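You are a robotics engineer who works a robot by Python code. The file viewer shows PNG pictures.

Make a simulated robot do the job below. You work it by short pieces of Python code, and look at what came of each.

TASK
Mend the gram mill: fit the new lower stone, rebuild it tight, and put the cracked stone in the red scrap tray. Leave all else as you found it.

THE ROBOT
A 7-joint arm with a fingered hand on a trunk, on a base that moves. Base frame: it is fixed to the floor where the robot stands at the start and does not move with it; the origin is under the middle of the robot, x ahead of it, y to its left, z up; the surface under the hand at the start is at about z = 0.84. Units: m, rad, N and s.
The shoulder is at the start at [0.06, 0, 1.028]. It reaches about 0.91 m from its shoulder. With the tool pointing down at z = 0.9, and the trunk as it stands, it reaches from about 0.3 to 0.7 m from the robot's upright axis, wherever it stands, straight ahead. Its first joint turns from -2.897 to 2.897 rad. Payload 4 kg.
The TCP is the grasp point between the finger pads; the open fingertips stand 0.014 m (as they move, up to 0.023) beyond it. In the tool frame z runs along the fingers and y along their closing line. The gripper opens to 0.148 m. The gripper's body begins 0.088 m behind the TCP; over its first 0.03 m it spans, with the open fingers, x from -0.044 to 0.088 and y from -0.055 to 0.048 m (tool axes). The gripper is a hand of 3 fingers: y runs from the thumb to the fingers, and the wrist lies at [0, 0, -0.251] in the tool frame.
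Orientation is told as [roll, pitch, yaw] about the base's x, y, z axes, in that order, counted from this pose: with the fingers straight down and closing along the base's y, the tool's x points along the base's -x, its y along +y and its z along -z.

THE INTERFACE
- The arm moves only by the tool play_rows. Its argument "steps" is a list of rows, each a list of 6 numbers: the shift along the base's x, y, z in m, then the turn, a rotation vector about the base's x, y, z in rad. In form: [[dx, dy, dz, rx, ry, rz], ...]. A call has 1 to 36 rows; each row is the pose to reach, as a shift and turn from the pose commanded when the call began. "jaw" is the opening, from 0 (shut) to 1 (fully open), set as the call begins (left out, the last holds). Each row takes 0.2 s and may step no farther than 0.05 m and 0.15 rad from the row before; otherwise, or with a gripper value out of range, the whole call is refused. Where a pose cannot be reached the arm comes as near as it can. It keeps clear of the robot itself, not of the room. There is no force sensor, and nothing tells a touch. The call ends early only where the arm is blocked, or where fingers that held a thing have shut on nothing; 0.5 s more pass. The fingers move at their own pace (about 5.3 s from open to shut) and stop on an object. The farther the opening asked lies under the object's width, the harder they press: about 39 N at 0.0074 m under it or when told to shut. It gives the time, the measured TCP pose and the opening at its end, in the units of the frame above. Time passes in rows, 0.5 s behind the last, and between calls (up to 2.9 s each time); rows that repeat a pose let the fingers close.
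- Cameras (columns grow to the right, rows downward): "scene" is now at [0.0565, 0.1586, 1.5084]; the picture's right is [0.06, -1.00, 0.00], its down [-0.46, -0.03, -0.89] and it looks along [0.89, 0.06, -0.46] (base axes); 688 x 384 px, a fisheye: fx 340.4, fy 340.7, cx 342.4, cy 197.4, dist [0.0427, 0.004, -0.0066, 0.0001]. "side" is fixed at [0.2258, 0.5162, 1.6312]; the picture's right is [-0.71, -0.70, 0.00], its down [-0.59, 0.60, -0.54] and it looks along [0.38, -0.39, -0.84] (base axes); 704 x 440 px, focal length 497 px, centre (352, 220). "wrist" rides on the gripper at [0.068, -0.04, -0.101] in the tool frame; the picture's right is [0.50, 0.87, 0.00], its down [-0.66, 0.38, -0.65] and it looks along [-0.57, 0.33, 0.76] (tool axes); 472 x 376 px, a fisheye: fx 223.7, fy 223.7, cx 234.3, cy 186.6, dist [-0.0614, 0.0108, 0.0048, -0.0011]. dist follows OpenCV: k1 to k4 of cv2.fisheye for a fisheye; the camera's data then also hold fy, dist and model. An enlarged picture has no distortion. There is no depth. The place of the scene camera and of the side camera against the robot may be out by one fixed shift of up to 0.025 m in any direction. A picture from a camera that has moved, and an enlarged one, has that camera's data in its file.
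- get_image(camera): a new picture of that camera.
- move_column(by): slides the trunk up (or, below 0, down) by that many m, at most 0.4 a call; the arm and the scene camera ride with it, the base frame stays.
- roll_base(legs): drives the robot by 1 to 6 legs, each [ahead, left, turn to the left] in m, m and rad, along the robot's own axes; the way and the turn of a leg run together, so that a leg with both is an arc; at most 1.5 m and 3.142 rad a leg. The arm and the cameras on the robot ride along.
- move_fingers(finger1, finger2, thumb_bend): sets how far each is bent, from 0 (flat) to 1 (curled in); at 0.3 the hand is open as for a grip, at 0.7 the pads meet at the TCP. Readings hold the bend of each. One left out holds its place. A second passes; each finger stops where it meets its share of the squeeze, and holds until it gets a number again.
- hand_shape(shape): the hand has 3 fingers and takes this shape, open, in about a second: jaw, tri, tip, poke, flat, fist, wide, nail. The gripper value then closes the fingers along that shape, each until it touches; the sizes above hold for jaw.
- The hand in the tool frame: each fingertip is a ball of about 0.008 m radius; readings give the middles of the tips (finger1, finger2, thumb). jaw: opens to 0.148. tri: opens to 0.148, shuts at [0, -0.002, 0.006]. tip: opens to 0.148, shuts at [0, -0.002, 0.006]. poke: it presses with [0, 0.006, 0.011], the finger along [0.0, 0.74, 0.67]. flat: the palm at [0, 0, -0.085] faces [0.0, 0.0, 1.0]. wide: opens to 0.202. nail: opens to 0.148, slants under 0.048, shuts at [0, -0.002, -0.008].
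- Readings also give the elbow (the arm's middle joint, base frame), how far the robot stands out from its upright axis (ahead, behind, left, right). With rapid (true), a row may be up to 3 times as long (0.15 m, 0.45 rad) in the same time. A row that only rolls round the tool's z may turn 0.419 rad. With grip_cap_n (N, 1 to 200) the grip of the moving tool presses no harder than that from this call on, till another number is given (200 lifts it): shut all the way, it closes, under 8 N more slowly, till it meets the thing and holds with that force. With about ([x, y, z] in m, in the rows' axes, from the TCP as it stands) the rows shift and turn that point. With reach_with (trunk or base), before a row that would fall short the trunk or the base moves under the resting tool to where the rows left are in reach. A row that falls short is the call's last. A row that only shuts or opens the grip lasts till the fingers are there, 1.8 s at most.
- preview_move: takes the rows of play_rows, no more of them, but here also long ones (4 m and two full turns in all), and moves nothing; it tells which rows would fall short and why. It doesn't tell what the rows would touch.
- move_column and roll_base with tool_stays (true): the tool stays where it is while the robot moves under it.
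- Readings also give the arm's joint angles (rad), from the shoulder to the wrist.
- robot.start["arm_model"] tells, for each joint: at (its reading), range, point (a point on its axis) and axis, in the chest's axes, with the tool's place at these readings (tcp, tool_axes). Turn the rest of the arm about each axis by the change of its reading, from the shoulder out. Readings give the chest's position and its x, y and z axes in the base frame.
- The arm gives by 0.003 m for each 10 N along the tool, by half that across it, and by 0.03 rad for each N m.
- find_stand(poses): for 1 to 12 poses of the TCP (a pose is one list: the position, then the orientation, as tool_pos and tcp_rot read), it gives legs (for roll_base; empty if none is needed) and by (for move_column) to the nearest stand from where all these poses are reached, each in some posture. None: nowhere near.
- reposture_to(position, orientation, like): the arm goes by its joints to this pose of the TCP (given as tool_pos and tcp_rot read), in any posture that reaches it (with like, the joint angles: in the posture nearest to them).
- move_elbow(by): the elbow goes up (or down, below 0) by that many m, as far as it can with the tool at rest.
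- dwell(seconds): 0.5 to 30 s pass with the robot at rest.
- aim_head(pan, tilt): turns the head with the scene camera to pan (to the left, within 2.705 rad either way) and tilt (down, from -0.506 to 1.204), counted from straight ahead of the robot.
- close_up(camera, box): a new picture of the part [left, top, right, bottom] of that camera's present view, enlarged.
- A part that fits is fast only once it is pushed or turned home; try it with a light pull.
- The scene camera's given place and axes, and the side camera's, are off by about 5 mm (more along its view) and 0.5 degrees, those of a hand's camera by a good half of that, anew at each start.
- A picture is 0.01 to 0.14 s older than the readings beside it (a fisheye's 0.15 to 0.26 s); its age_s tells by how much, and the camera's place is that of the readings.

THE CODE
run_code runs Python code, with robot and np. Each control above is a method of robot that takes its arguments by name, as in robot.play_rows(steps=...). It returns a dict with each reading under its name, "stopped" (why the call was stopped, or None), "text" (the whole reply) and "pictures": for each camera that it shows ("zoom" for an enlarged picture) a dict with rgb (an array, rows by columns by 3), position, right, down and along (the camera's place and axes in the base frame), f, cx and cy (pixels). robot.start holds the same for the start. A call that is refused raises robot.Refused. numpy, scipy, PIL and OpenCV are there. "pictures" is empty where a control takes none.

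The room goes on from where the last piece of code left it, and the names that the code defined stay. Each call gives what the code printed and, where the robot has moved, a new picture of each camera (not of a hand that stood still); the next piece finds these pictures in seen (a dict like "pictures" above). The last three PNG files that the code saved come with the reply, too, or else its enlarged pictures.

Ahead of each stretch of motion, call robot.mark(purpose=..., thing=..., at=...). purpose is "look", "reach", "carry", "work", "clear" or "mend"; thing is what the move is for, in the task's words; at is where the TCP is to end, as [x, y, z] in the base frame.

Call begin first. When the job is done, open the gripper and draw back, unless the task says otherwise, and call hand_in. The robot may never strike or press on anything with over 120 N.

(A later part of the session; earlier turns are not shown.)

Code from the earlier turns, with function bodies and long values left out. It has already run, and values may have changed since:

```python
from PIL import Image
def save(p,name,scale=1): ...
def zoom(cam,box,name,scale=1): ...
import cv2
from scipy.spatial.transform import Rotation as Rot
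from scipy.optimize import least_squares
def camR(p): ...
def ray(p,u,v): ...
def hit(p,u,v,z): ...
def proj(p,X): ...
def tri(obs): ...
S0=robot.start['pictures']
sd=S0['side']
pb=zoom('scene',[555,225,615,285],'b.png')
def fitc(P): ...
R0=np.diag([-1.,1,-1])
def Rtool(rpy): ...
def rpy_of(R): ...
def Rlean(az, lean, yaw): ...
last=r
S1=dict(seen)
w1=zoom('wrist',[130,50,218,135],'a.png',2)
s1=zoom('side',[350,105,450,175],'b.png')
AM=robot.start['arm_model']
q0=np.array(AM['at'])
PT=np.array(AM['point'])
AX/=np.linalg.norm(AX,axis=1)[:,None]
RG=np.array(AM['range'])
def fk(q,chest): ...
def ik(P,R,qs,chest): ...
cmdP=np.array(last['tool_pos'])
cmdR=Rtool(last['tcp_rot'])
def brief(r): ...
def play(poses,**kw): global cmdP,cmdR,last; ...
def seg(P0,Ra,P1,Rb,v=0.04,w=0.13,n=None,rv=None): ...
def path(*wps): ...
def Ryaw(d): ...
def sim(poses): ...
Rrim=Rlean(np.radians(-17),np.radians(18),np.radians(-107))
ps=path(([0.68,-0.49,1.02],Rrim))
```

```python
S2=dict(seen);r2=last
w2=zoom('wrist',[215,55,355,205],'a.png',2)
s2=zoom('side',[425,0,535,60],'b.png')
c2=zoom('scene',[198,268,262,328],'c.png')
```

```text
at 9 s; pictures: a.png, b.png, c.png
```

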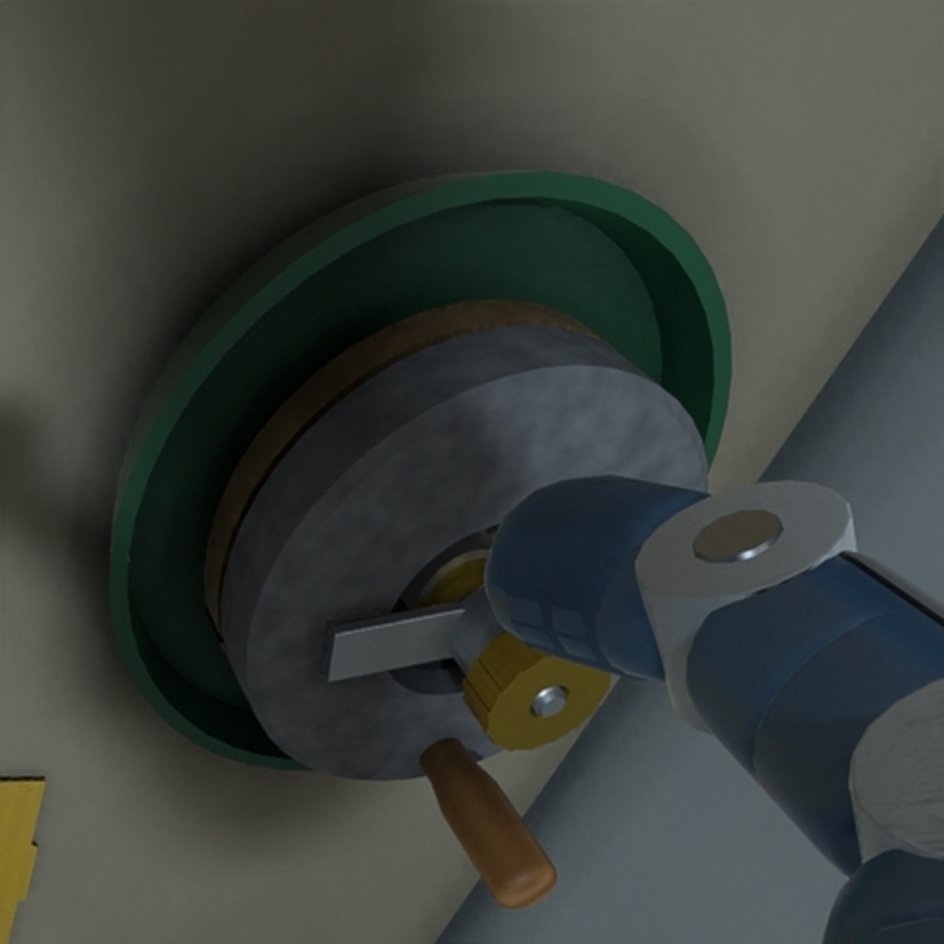

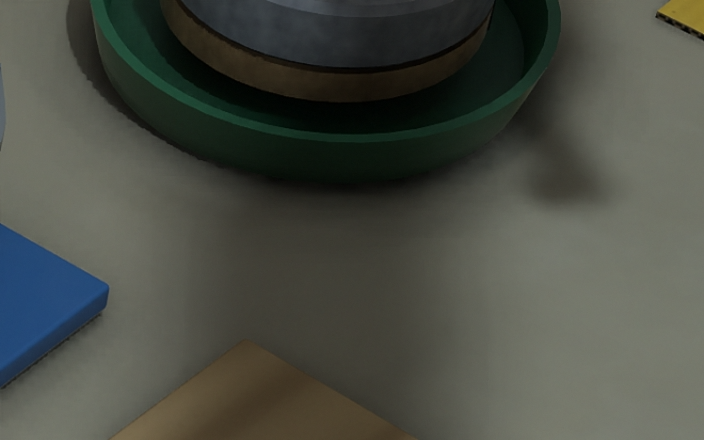

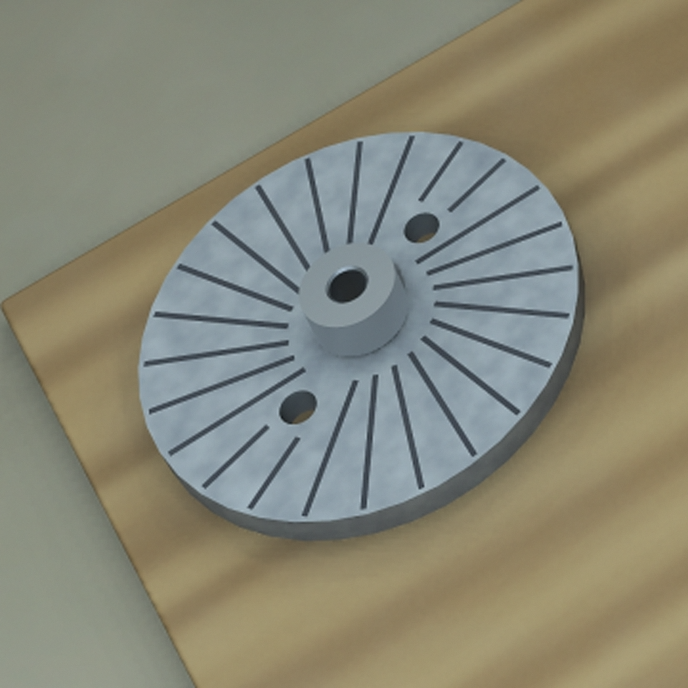

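```python
def corr(p,c):
    Rc=camR(p);U,_,Vt=np.linalg.svd(Rc);Rc=U@Vt
    q={k:v for k,v in p.items()}
    q['position']=np.array(p['position'])+Rc@c[:3]
    Rn=Rc@Rot.from_rotvec(c[3:]).as_matrix()
    q['right'],q['down'],q['along']=Rn.T
    return q
class BA:
    def __init__(s):
        s.v={};s.pri={};s.obs=[]
        for c,t,a in (('side',.012,.009),('scene',.012,.009),('wrist',.003,.005)):
            s.add(c,np.zeros(6),[t]*3+[a]*3)
    def add(s,n,x,sig=None):
        s.v[n]=np.atleast_1d(np.array(x,float))
        if sig is not None:s.pri[n]=(s.v[n].copy(),np.array(sig,float))
    def pt(s,cam,p,uv,fn,sc=1,sig=1.):
        s.obs.append(('p',cam,p,np.array(uv,float)/sc,fn if callable(fn) else (lambda v,n=fn:v[n]),sig))
    def circ(s,cam,p,uvs,fn,sc=1,sig=1.):
        s.obs.append(('c',cam,p,np.array(uvs,float)/sc,fn,sig))
    def con(s,fn,sig): s.obs.append(('k',None,None,None,fn,sig))
    def res1(s,v,o):
        t,cam,p,uv,fn,sig=o
        if t=='k': return np.atleast_1d(fn(v))/sig
        q=corr(p,v[cam])
        if t=='p':return (proj(q,fn(v))[0]-uv)/sig
        x,y,z,r=fn(v);c=np.array([x,y,z])
        H=np.array([hit(q,a,b,z) for a,b in uv]);a=np.arctan2(H[:,1]-y,H[:,0]-x)
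        A=proj(q,c+r*np.c_[np.cos(a),np.sin(a),0*a]);B=proj(q,c+r*np.c_[np.cos(a+.01),np.sin(a+.01),0*a])
        T=B-A;T/=np.linalg.norm(T,axis=1)[:,None];D=uv-A
        return (T[:,0]*D[:,1]-T[:,1]*D[:,0])/sig
    def solve(s,show=None):
        ks=list(s.v);ix=np.cumsum([0]+[len(s.v[k]) for k in ks])
        un=lambda x:{k:x[ix[i]:ix[i+1]] for i,k in enumerate(ks)}
        def f(x):
            v=un(x);return np.concatenate([s.res1(v,o) for o in s.obs]+[(v[k]-m)/g for k,(m,g) in s.pri.items()])
        r=least_squares(f,np.concatenate([s.v[k] for k in ks]),x_scale=.001,max_nfev=25)
        s.v=un(r.x);sd_=un(np.sqrt(np.diag(np.linalg.pinv(r.jac.T@r.jac))))
        for k in ks:
            if show is None or k in show:print(k,s.v[k],'+-',sd_[k])
        print('rms',[round(float(np.sqrt((s.res1(s.v,o)**2).mean())),1) for o in s.obs])
B=BA()
B.add('ns',[.653,-.049]);B.add('nsz',.85);B.add('hubh',.018);B.add('rs',.067);B.add('rh',.015);B.add('hole',[.033,np.radians(-60)])
hubtop=lambda v:np.r_[v['ns'],v['nsz']+v['hubh']]
hl=lambda sg:(lambda v:np.r_[v['ns']+sg*v['hole'][0]*np.array([np.cos(v['hole'][1]),np.sin(v['hole'][1])]),v['nsz']])
for cam,p_,sc,a,b,c in [('wrist',w1,2,(510,592),(380,565),(681,570)),('side',s1,1,(340,185.5),(357,153),(315,297)),('scene',c2,1,(346.5,284.5),(422,228),(297,407))]:
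    B.pt(cam,p_,a,hubtop,sc);B.pt(cam,p_,b,hl(1),sc);B.pt(cam,p_,c,hl(-1),sc)
nsc=lambda v:(*v['ns'],v['nsz'][0],v['rs'][0])
B.circ('wrist',w1,[(210,460),(290,260),(460,200),(700,290),(837,560),(780,775),(590,857),(330,750)],nsc,2,1.5)
B.circ('side',s1,[(136,230),(200,112),(330,78),(480,132),(538,230),(480,342),(350,380),(200,337)],nsc,1,1.5)
B.circ('scene',c2,[(139,375),(415,132),(579,265),(305,521)],nsc,1,1.5)
B.circ('wrist',w1,[(440,580),(495,520),(580,605),(525,664),(460,632),(560,552)],lambda v:(*hubtop(v),v['rh'][0]),2)
B.add('yc',[.737,-.655,.835]);B.pt('wrist',w2,(45,780),'yc',2);B.pt('side',s2,(656,14),'yc')
B.add('m0',[.83,-.54]);B.add('ztop',.95);B.add('rim',[.86,.098]);B.add('rimi',.094);B.add('zup',.9);B.add('hd0',[.84,-.59,.96])
B.pt('wrist',w2,(549,702),lambda v:np.r_[v['m0'],v['ztop']],2);B.pt('scene',pb,(233,265),lambda v:np.r_[v['m0'],v['ztop']],1,3)
B.pt('wrist',w2,(526,886),'hd0',2,2);B.pt('scene',pb,(356,215),'hd0',1,3)
rimo=lambda v:(*v['m0'],*v['rim']);rimi=lambda v:(*v['m0'],v['rim'][0],v['rimi'][0]);upo=lambda v:(*v['m0'],v['zup'][0],v['rs'][0])
B.circ('wrist',w2,[(110,590),(150,705),(230,758),(540,172),(640,195),(700,250),(732,350),(720,440)],rimo,2,1.5)
B.circ('wrist',w2,[(129,590),(165,700),(520,198),(620,215),(715,350),(300,286),(180,420)],rimi,2,1.5)
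B.circ('side',s2,[(91,2),(561,20),(340,142),(200,112)],rimo,1,1.5)
B.circ('side',s2,[(103,2),(548,20),(340,133)],rimi,1,1.5)
B.circ('wrist',w2,[(246,650),(300,515),(420,410),(570,365),(680,405),(375,780)],upo,2,1.5)
B.circ('scene',pb,[(100,245),(396,410),(365,350)],upo,1,3)
B.circ('side',s2,[(350,17)],upo,1,2)
B.solve()
```

```text
side [ 0.0017 -0.0026  0.0022  0.0019  0.001   0.0021] +- [0.0064 0.006  0.0072 0.0049 0.0045 0.0052]
scene [ 0.0119  0.0027 -0.0062 -0.0032  0.0011  0.0088] +- [0.005  0.0051 0.0035 0.0055 0.0047 0.0023]
wrist [0.0011 0.0028 0.0018 0.0023 0.0023 0.0017] +- [0.0018 0.0023 0.0026 0.0037 0.0039 0.0037]
ns [ 0.647  -0.0447] +- [0.0027 0.0016]
nsz [0.8647] +- [0.0051]
hubh [0.0181] +- [0.0004]
rs [0.0656] +- [0.0006]
rh [0.0141] +- [0.0002]
hole [ 0.0323 -1.0617] +- [0.0003 0.0057]
yc [ 0.7391 -0.6643  0.8432] +- [0.0031 0.0066 0.0062]
m0 [ 0.8245 -0.5429] +- [0.0028 0.0028]
ztop [0.9417] +- [0.0033]
rim [0.8681 0.0937] +- [0.0037 0.0008]
rimi [0.0886] +- [0.0008]
zup [0.9016] +- [0.0036]
hd0 [ 0.8454 -0.6006  0.9539] +- [0.0644 0.0596 0.0453]
rms [0.7, 0.2, 0.5, 0.3, 0.5, 0.7, 0.4, 0.4, 0.8, 1.0, 0.8, 0.5, 0.2, 0.3, 0.1, 0.2, 0.1, 0.2, 0.2, 0.2, 0.4, 0.6, 0.4, 0.6, 0.4, 0.8]
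at 9 s; pictures: none, as the robot has not moved
```

```python
def totool(p,r):
    Rt=Rtool(r['tcp_rot']);P=np.array(r['tool_pos']);q=dict(p)
    q['position']=Rt.T@(np.array(p['position'])-P)
    for k in('right','down','along'):q[k]=Rt.T@np.array(p[k])
    return q
def fingerpt(pt,u,v,azd,off):
    a=np.radians(azd);e=np.array([np.cos(a),np.sin(a),0]);n=np.array([-e[1],e[0],0])
    o,d=ray(pt,u,v)
    if n@o<0:n=-n
    X=o+d*(off-n@o)/(n@d);return np.array([X@e,X[2]])
for S,r_,pts in [(S1,None,[(391,173),(375,121)]),(S2,r2,[(387,173),(346,129)])]:
    pt=totool(S2['wrist'],r2)
    print([fingerpt(pt,u,v,30,.011) for u,v in pts])
print(proj(pt,r2['fingertips']),pt['position'])
wt=zoom('wrist',[290,95,420,215],'a.png',2)
wt2=zoom('wrist',[45,95,175,215],'b.png',2)
wt3=zoom('wrist',[175,205,295,335],'c.png',2)
```

```text
[array([ 0.0683, -0.0504]), array([ 0.0797, -0.0189])]
[array([ 0.067 , -0.0496]), array([ 0.0648, -0.0158])]
[[315.2903 134.1534]
 [233.7231 227.9429]
 [152.1479 133.9976]] [ 0.0692 -0.0397 -0.0993]
at 9 s; pictures: a.png, b.png, c.png
```

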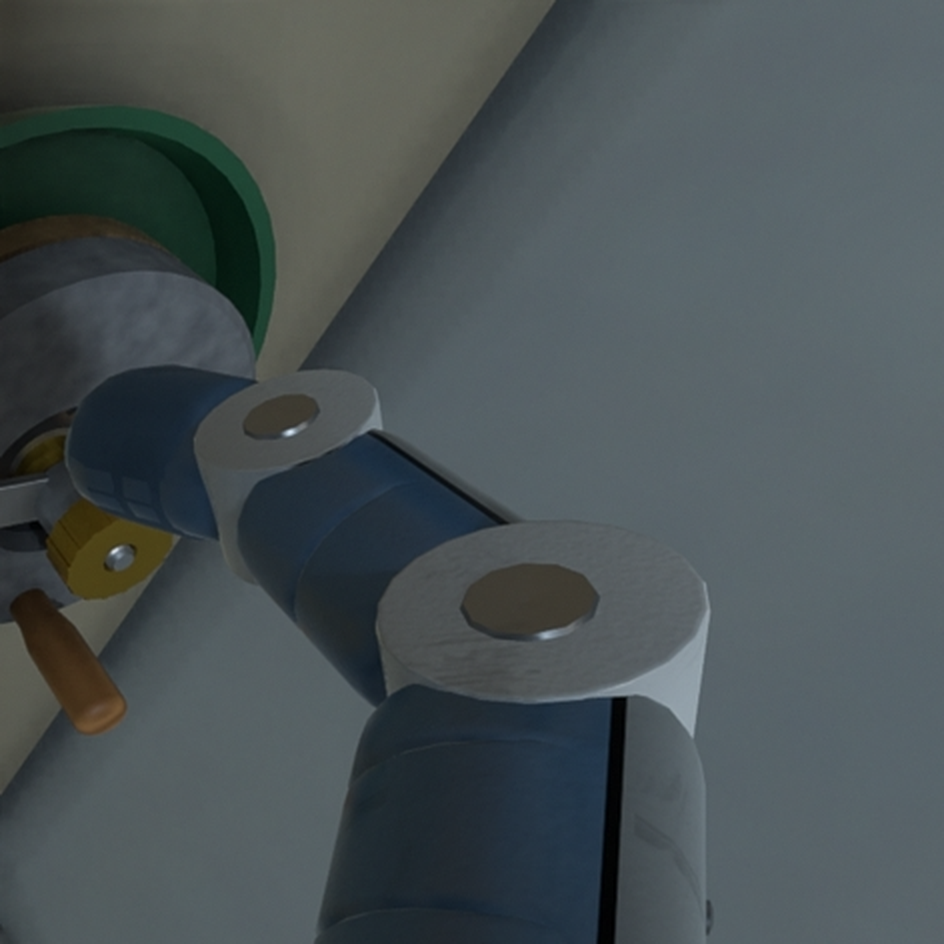

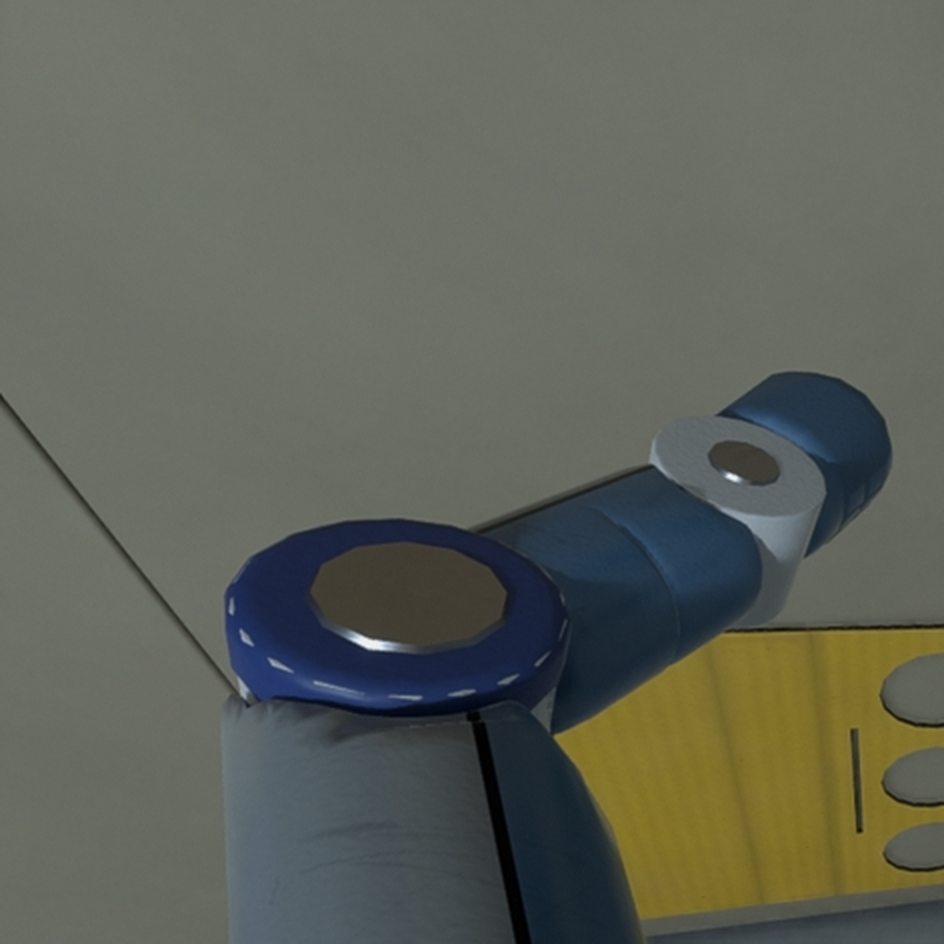

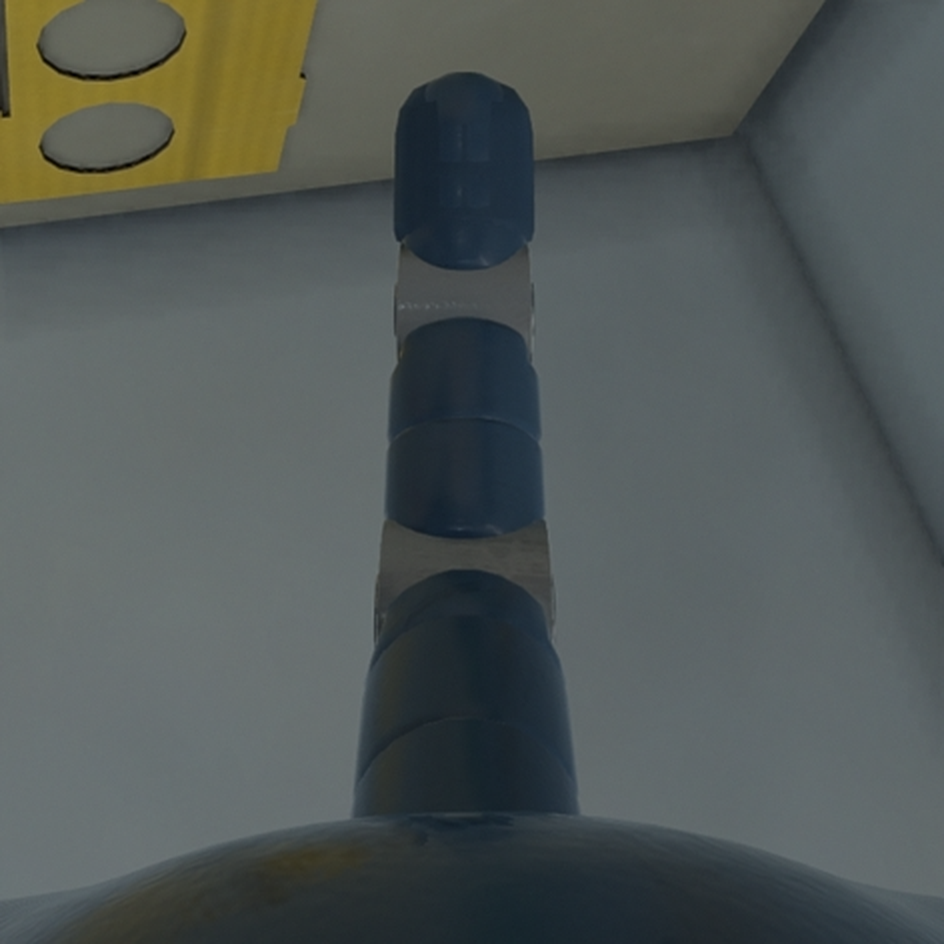

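```python
m0=B.v['m0'].copy()
azr=np.radians(166);er=np.array([np.cos(azr),np.sin(azr),0])
Rrim=Rlean(azr-np.pi,np.radians(16),azr-np.pi-np.pi/2)
def rimP(m,R,z): return np.r_[m,z]+er*R-Rrim[:,2]*0.006
ps=path((rimP(m0,0.089,0.915),Rrim,dict(n=10)))
sim(ps+[(rimP(m0,0.086,0.858),Rrim)])
r=play(ps,jaw=0.028/0.148)
```

```text
sim q [ 0.5381  1.2672 -0.5753  0.8146  0.8187  0.9859 -0.8407] worst 0.0
t 11.7 stop None P [0.7362, -0.5225, 0.9209] rpy [0.279, -0.001, -1.82] w 0.0278 q [0.539, 1.173, -0.583, 0.826, 0.773, 1.063, -0.812]
  tips [[0.0176, 0.0111, 0.0058], [-0.0183, 0.0108, 0.006], [0.0001, -0.0214, 0.0054]] cmd [ 0.7365 -0.521   0.9208] err [-0.0003 -0.0015  0.0001] rerr [-0.0009  0.0005 -0.0049]
at 12 s; pictures: scene, wrist, side
```

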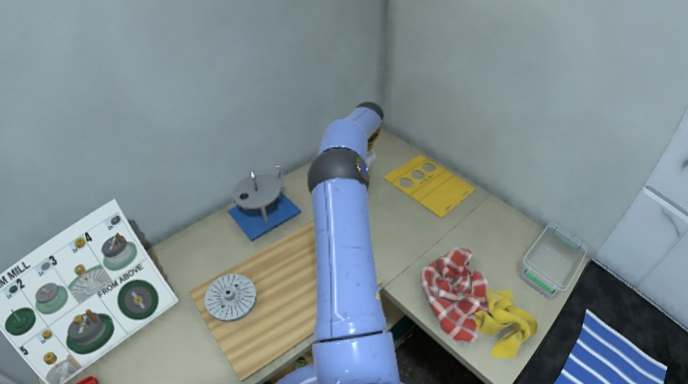

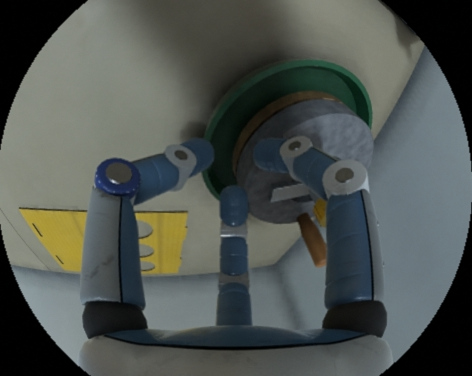

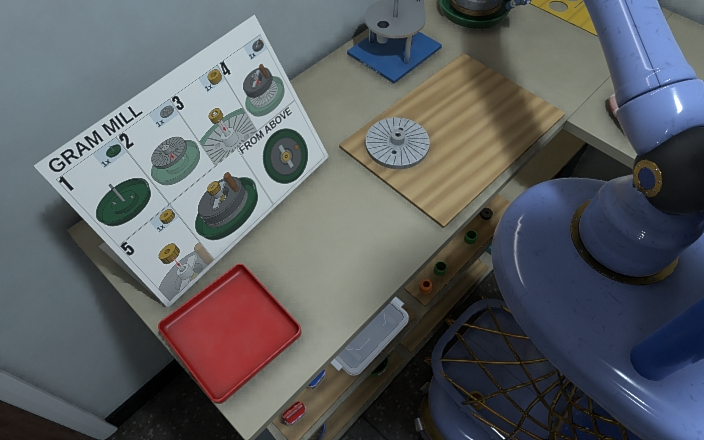

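```python
S3=dict(seen);r3=last
w3=zoom('wrist',[190,50,385,245],'a.png',2)
w3b=zoom('wrist',[135,195,205,285],'b.png',2)
s3=zoom('side',[440,0,550,60],'c.png')
pt=totool(S3['wrist'],r3)
print([fingerpt(pt,u,v,30,.011) for u,v in [(343,175),(294,146)]])
```

```text
[array([ 0.0511, -0.0414]), array([ 0.0378, -0.0106])]
at 12 s; pictures: a.png, b.png, c.png
```

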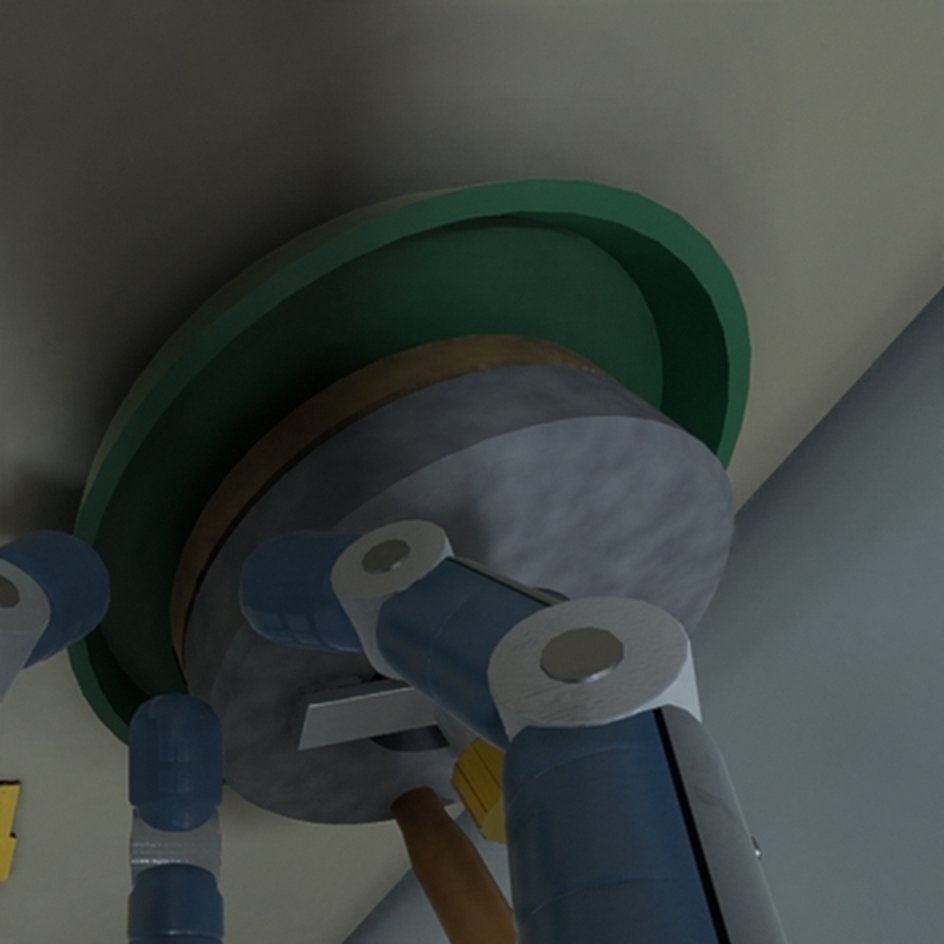

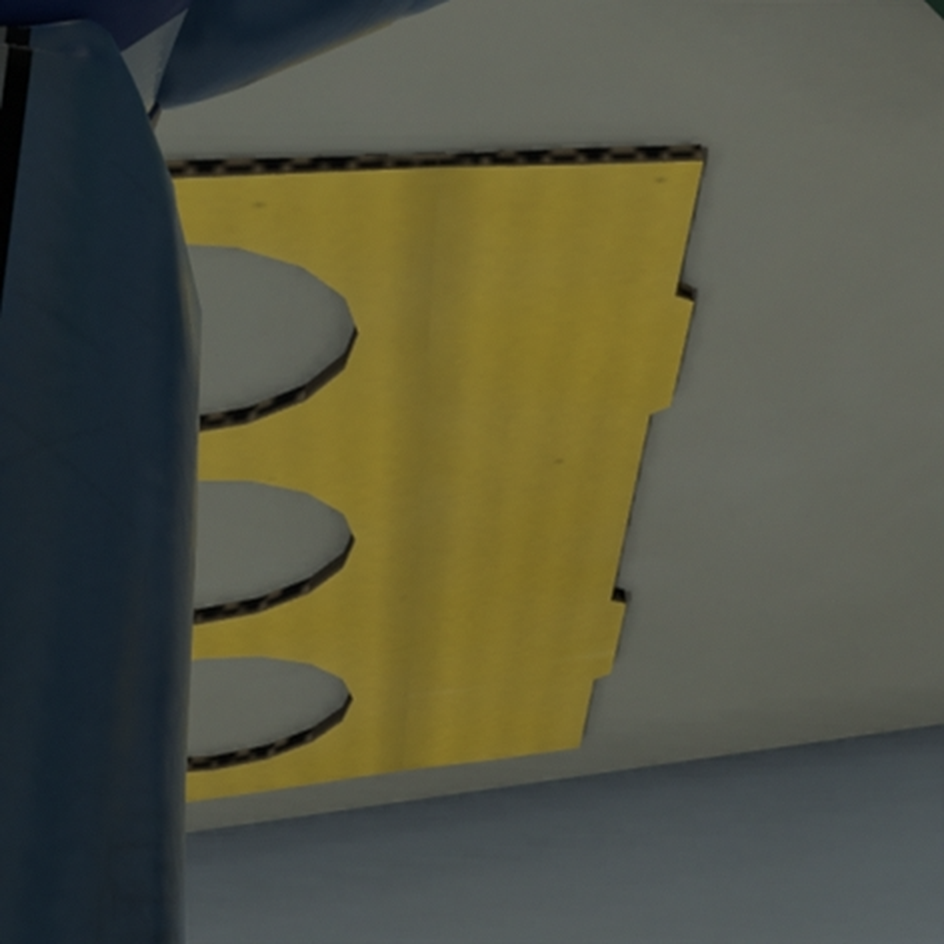

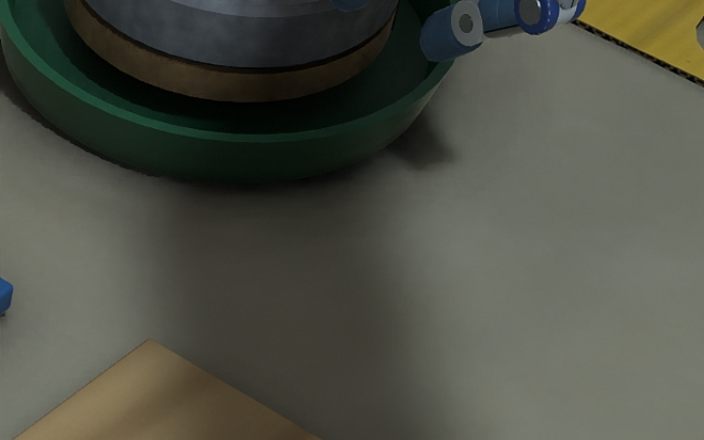

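```python
def tipsW(r): return np.array(r['tool_pos'])+np.array(r['fingertips'])@Rtool(r['tcp_rot']).T
B.pt('wrist',w3b,(703,160),'yc',2,3)
B.circ('wrist',w3,[(70,660),(100,715),(545,180),(640,196),(720,260),(750,355),(740,430)],rimo,2,1.5)
B.circ('wrist',w3,[(88,650),(500,214),(600,219),(690,268),(730,360),(300,283),(150,425)],rimi,2,1.5)
B.circ('wrist',w3,[(400,480),(500,435),(620,416),(700,440),(733,510),(330,824),(212,700)],upo,2,1.5)
B.add('bar',[.79,-.56,.905]);B.pt('wrist',w3,(299,749),'bar',2);B.pt('wrist',w2,(328,681),'bar',2)
T3=tipsW(r3);B.pt('side',s3,(441,39),lambda v:T3[2],1,4)
B.add('floor',[.847,.083]);fl=lambda v:(*v['m0'],*v['floor'])
B.circ('wrist',w3,[(560,229),(620,264),(655,315),(663,380),(125,670)],fl,2,2)
B.circ('wrist',w2,[(560,208),(620,250),(652,300),(662,360),(170,660)],fl,2,2)
B.add('zl',[.866,.878])
B.circ('wrist',w3,[(490,335),(400,350),(300,405),(200,515),(171,620)],lambda v:(*v['m0'],v['zl'][0],v['rs'][0]),2,1.5)
B.circ('wrist',w3,[(300,435),(230,515),(400,384)],lambda v:(*v['m0'],v['zl'][1],v['rs'][0]),2,2)
B.solve()
print(proj(corr(w3,B.v['wrist']),T3)*2, proj(w3,T3)*2)
for S,r_ in ((S0,robot.start),(S2,r2),(S3,r3)):
    t=totool(S['wrist'],r_);print(t['position'],t['right'],t['along'])
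```

```text
side [ 0.012  -0.0089  0.0124 -0.0006 -0.0029 -0.0012] +- [0.0051 0.0048 0.0053 0.0045 0.0041 0.0039]
scene [ 0.0087  0.0043 -0.0005 -0.0029  0.0047  0.0088] +- [0.0043 0.0048 0.0025 0.0055 0.004  0.0018]
wrist [ 0.0009  0.0046  0.002   0.0161  0.0039 -0.0039] +- [0.0012 0.0013 0.0018 0.0019 0.0024 0.003 ]
ns [ 0.6423 -0.0459] +- [0.0018 0.0011]
nsz [0.8709] +- [0.003]
hubh [0.0179] +- [0.0004]
rs [0.0644] +- [0.0004]
rh [0.0138] +- [0.0002]
hole [ 0.0317 -1.0591] +- [0.0002 0.0052]
yc [ 0.737  -0.657   0.8462] +- [0.0017 0.0038 0.0031]
m0 [ 0.821  -0.5381] +- [0.0015 0.0018]
ztop [0.9433] +- [0.0018]
rim [0.8703 0.0922] +- [0.0018 0.0005]
rimi [0.0874] +- [0.0005]
zup [0.9039] +- [0.0018]
hd0 [ 0.8331 -0.5871  0.9611] +- [0.0299 0.0275 0.0214]
bar [ 0.7814 -0.5591  0.9114] +- [0.0024 0.0028 0.0029]
floor [0.8539 0.0824] +- [0.0022 0.0006]
zl [0.8675 0.8775] +- [0.002 0.002]
rms [0.4, 0.2, 0.7, 0.3, 0.5, 0.9, 0.5, 0.7, 1.1, 0.9, 0.8, 0.5, 0.3, 0.1, 0.0, 0.6, 0.1, 0.1, 0.1, 0.3, 0.9, 0.6, 0.5, 0.5, 0.3, 0.2, 0.1, 0.4, 0.8, 0.4, 0.1, 0.1, 0.3, 0.5, 0.4, 0.2, 0.8]
[[283.5667 588.1224]
 [174.9226 723.3224]
 [ 64.3847 582.7869]] [[290.0129 603.9976]
 [182.5052 734.1865]
 [ 73.7542 599.9304]]
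[ 0.0677 -0.0387 -0.0999] [0.4986 0.8668 0.0031] [-0.5687  0.3245  0.7559]
[ 0.0692 -0.0397 -0.0993] [0.5023 0.8647 0.0021] [-0.5675  0.3278  0.7553]
[ 0.0688 -0.0413 -0.1005] [ 0.5008  0.8656 -0.0016] [-0.5636  0.3273  0.7584]
at 12 s; pictures: none, as the robot has not moved
```

```python
m0=np.array([0.822,-0.539])
ps=path((rimP(m0,0.0855,0.878),Rrim,dict(n=2)),(rimP(m0,0.0845,0.8605),Rrim,dict(n=3)))
r=play(ps)
S4=r['pictures'];r4=r
w4=zoom('wrist',[150,70,350,270],'a.png',2)
s4=zoom('side',[440,0,550,60],'b.png')
```

```text
t 13.1 stop None P [0.7376, -0.5193, 0.8663] rpy [0.279, 0.001, -1.82] w 0.0278 q [0.543, 1.246, -0.545, 0.838, 0.787, 0.972, -0.834]
  tips [[0.0176, 0.0111, 0.0058], [-0.0183, 0.0108, 0.006], [0.0001, -0.0214, 0.0054]] cmd [ 0.7384 -0.5182  0.8663] err [-0.0008 -0.0011  0.    ] rerr [ 0.001   0.     -0.0049]
at 13 s; pictures: scene, wrist, side, a.png, b.png
```

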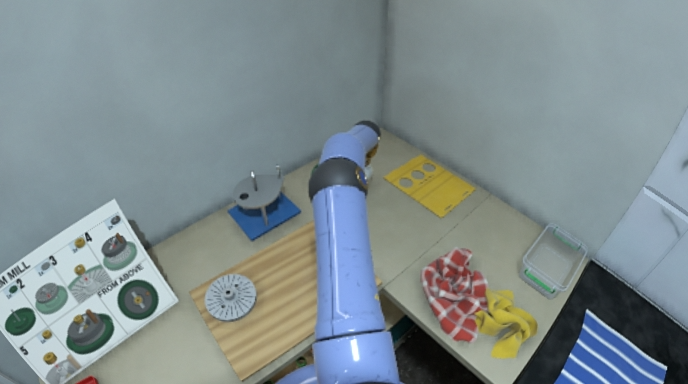

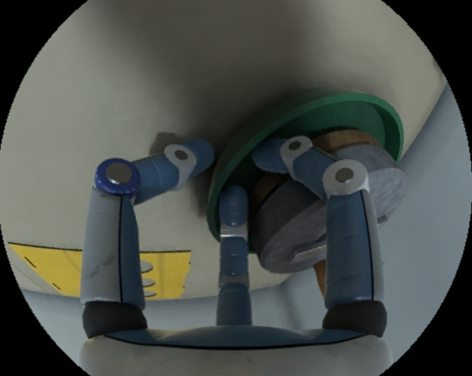

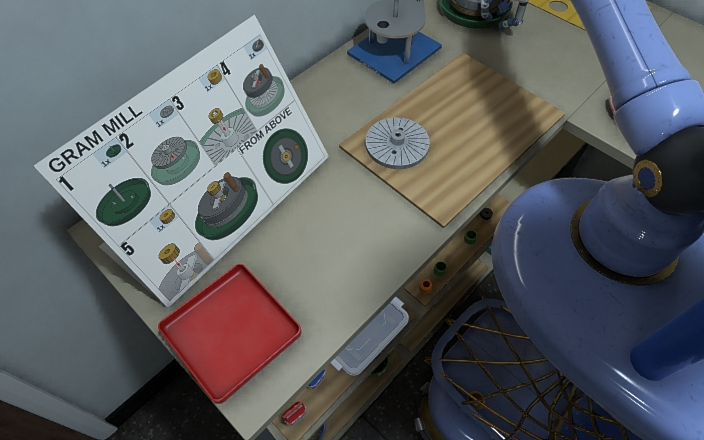

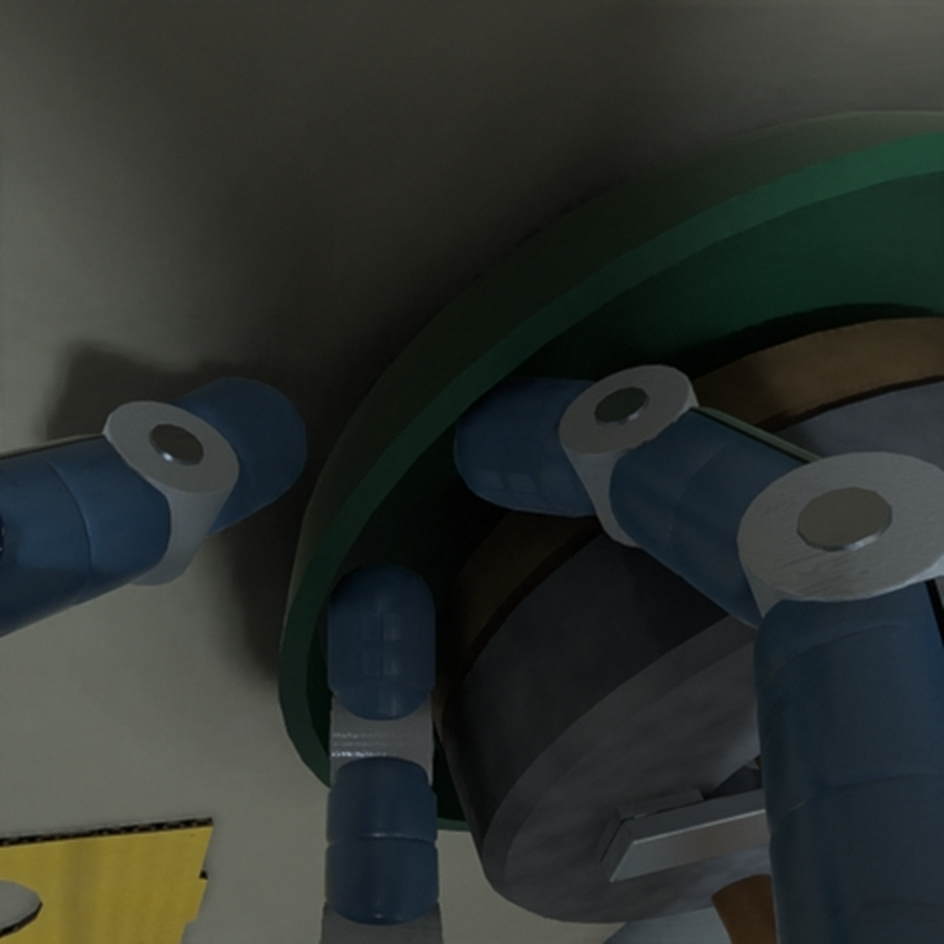

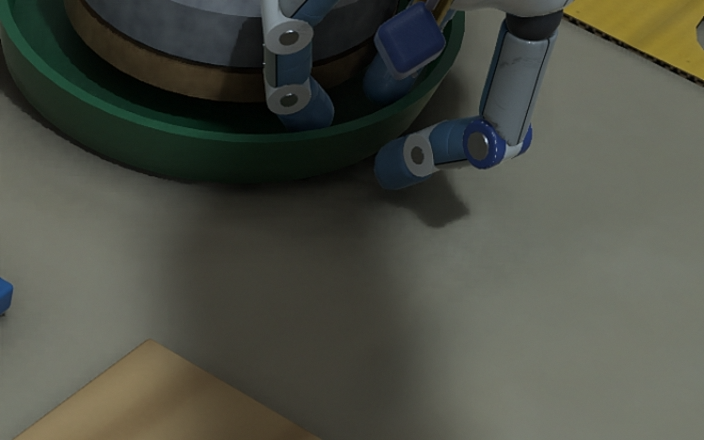

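```python
r=play([(cmdP,cmdR)],jaw=0,grip_cap_n=18)
Pgrip=cmdP.copy()
robot.mark(purpose="carry",thing="gram mill",at=[0.482,-0.465,0.866])
dirv=np.array([0.565-0.822,-0.486+0.539,0]);L=np.linalg.norm(dirv);dirv/=L
r=play(path((Pgrip+dirv*0.01,None,dict(n=3))))
s5=zoom('side',[440,0,550,60],'b.png')
w5=zoom('wrist',[150,70,350,270],'a.png',2)
```

```text
t 15.0 stop None P [0.7378, -0.5194, 0.8658] rpy [0.28, -0.001, -1.816] w 0.0039 q [0.543, 1.248, -0.545, 0.836, 0.787, 0.972, -0.834]
  tips [[0.0043, 0.0044, 0.0054], [-0.0049, 0.0044, 0.0052], [0.0001, -0.011, 0.005]] cmd [ 0.7384 -0.5182  0.8663] err [-0.0006 -0.0012 -0.0005] rerr [-0.0012 -0.0005 -0.0009]
t 15.9 stop None P [0.7348, -0.5178, 0.8655] rpy [0.286, -0.001, -1.815] w 0.003 q [0.518, 1.227, -0.579, 0.902, 0.843, 0.953, -0.883]
  tips [[0.0047, 0.0071, 0.0058], [-0.0056, 0.0073, 0.0064], [-0.0001, -0.0071, 0.0042]] cmd [ 0.7286 -0.5161  0.8663] err [ 0.0062 -0.0017 -0.0008] rerr [-0.0026 -0.0063  0.0001]
at 16 s; pictures: scene, wrist, side, b.png, a.png
```

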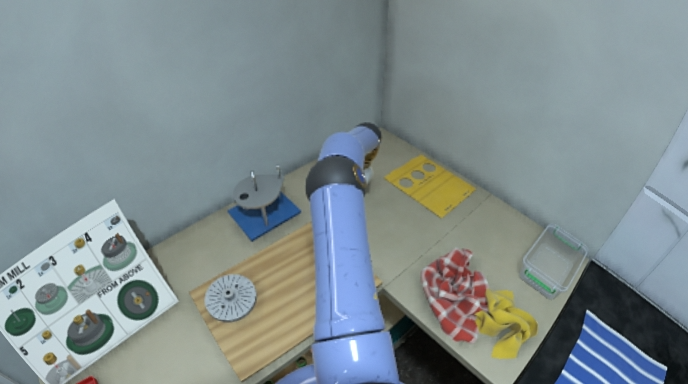

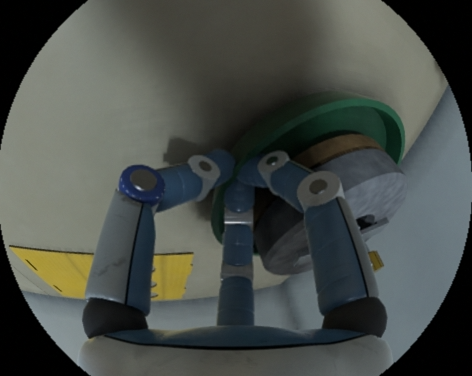

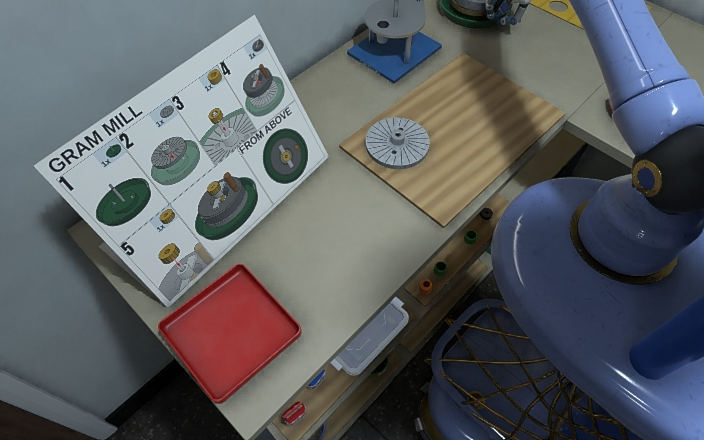

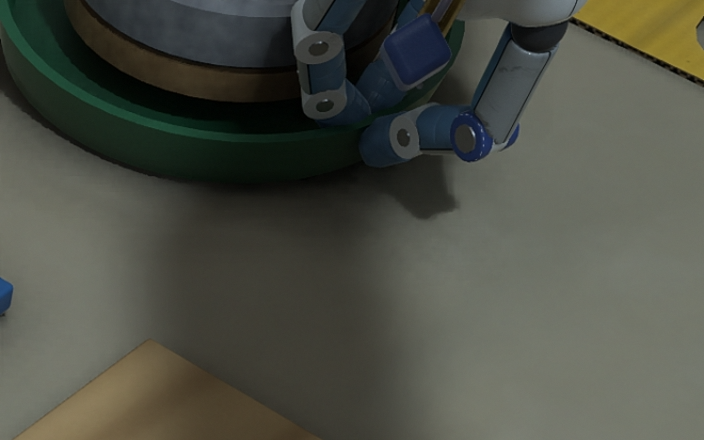

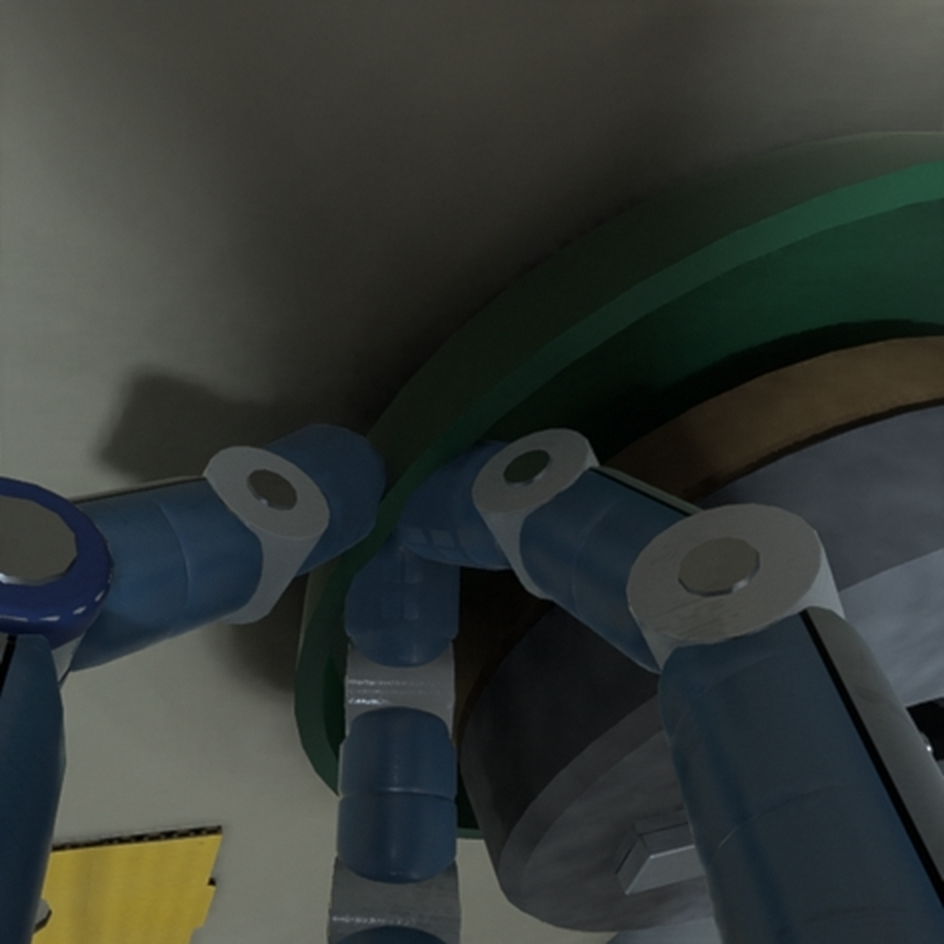

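```python
print(last['text'])
def gray(p): return cv2.cvtColor(np.asarray(p['rgb']).astype('uint8'),cv2.COLOR_RGB2GRAY).astype('float32')
for box in [(0,0,250,190),(60,0,250,110),(60,320,260,430)]:
    a=gray(s4)[box[1]:box[3],box[0]:box[2]];b=gray(s5)[box[1]:box[3],box[0]:box[2]]
    W=np.eye(2,3,dtype='float32');cc,W=cv2.findTransformECC(a,b,W,cv2.MOTION_TRANSLATION);print(box,cc,W[:,2])
print(r4['chest position'],r4['robot x, y, heading'])
```

```text
time: 15.9
tool_pos: [0.7348, -0.5178, 0.8655]
tcp_rot: [0.286, -0.001, -1.815]
gripper_width: 0.003
shape: jaw
bend: [0.7, 0.7, 0.69]
fingertips: [[0.0047, 0.0071, 0.0058], [-0.0056, 0.0073, 0.0064], [-0.0001, -0.0071, 0.0042]]
joint angles: [0.518, 1.227, -0.579, 0.902, 0.843, 0.953, -0.883]
elbow: [0.483, -0.2502, 1.2135]
joints allow a turn about the tool's z of: [4.014, -2.618]
trunk travel left (down, up): [-0.563, 0.027]
robot x, y, heading: [0.1483, -0.0715, 0.001]
stands out: [0.62, 0.322, 0.328, 0.496]
chest position: [0.149, -0.0727, 1.1269]
chest axes: [[1.0, 0.0017, -0.0014], [-0.0017, 1.0, 0.0007], [0.0014, -0.0007, 1.0]]
head pan, tilt: [-0.7, 0.752]
(0, 0, 250, 190) 0.9850435459519068 [0.3828 0.2776]
(60, 0, 250, 110) 0.9633830750421092 [1.0527 0.4349]
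(60, 320, 260, 430) 0.9823352739630635 [-13.9532   8.1757]
[0.1486, -0.0718, 1.1272] [0.1481, -0.0714, 0.001]
at 16 s; pictures: none, as the robot has not moved
```

```python
for r_ in (r2,r3,r4):print(r_['chest axes'],r_['chest position'],r_['stands out'])
robot.mark(purpose="mend",thing="gram mill (ease the pull)",at=[float(x) for x in Pgrip])
r=play(path((Pgrip,None,dict(n=1))))
print(r['chest axes'],r['chest position'])
a=zoom('scene',[360,260,540,384],'a.png')
b=zoom('side',[400,150,704,440],'b.png',1.5)
im=np.asarray(S0['side']['rgb'])[100:340,520:704].astype(float)
Image.fromarray((255*(im/255)**.5).astype('uint8')).resize((736,960),Image.LANCZOS).save('c.png')
for n,p_ in (('a.png',a),('b.png',b)):
    im=np.asarray(p_['rgb']).astype(float);Image.fromarray((255*(im/255)**.55).astype('uint8')).save(n)
```

```text
[[1.0, 0.0014, -0.0001], [-0.0014, 1.0, 0.0001], [0.0001, -0.0001, 1.0]] [0.1486, -0.0719, 1.1272] [0.585, 0.322, 0.329, 0.495]
[[1.0, 0.0014, 0.0], [-0.0014, 1.0, 0.0], [0.0, 0.0, 1.0]] [0.1485, -0.0718, 1.1273] [0.627, 0.322, 0.329, 0.512]
[[1.0, 0.0014, -0.0001], [-0.0014, 1.0, 0.0001], [0.0001, -0.0001, 1.0]] [0.1486, -0.0718, 1.1272] [0.63, 0.322, 0.329, 0.509]
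t 16.5 stop None P [0.7381, -0.5196, 0.8664] rpy [0.279, -0.001, -1.818] w 0.0036 q [0.527, 1.255, -0.586, 0.838, 0.831, 0.984, -0.846]
  tips [[0.0056, 0.0046, 0.005], [-0.0065, 0.0047, 0.005], [-0.0001, -0.0094, 0.0047]] cmd [ 0.7384 -0.5182  0.8663] err [-0.0003 -0.0014  0.0001] rerr [-0.0009  0.0005 -0.0029]
[[1.0, 0.0007, 0.0002], [-0.0007, 1.0, 0.0], [-0.0002, 0.0, 1.0]] [0.1475, -0.0713, 1.1265]
at 16 s; pictures: scene, wrist, side, c.png, a.png, b.png
```

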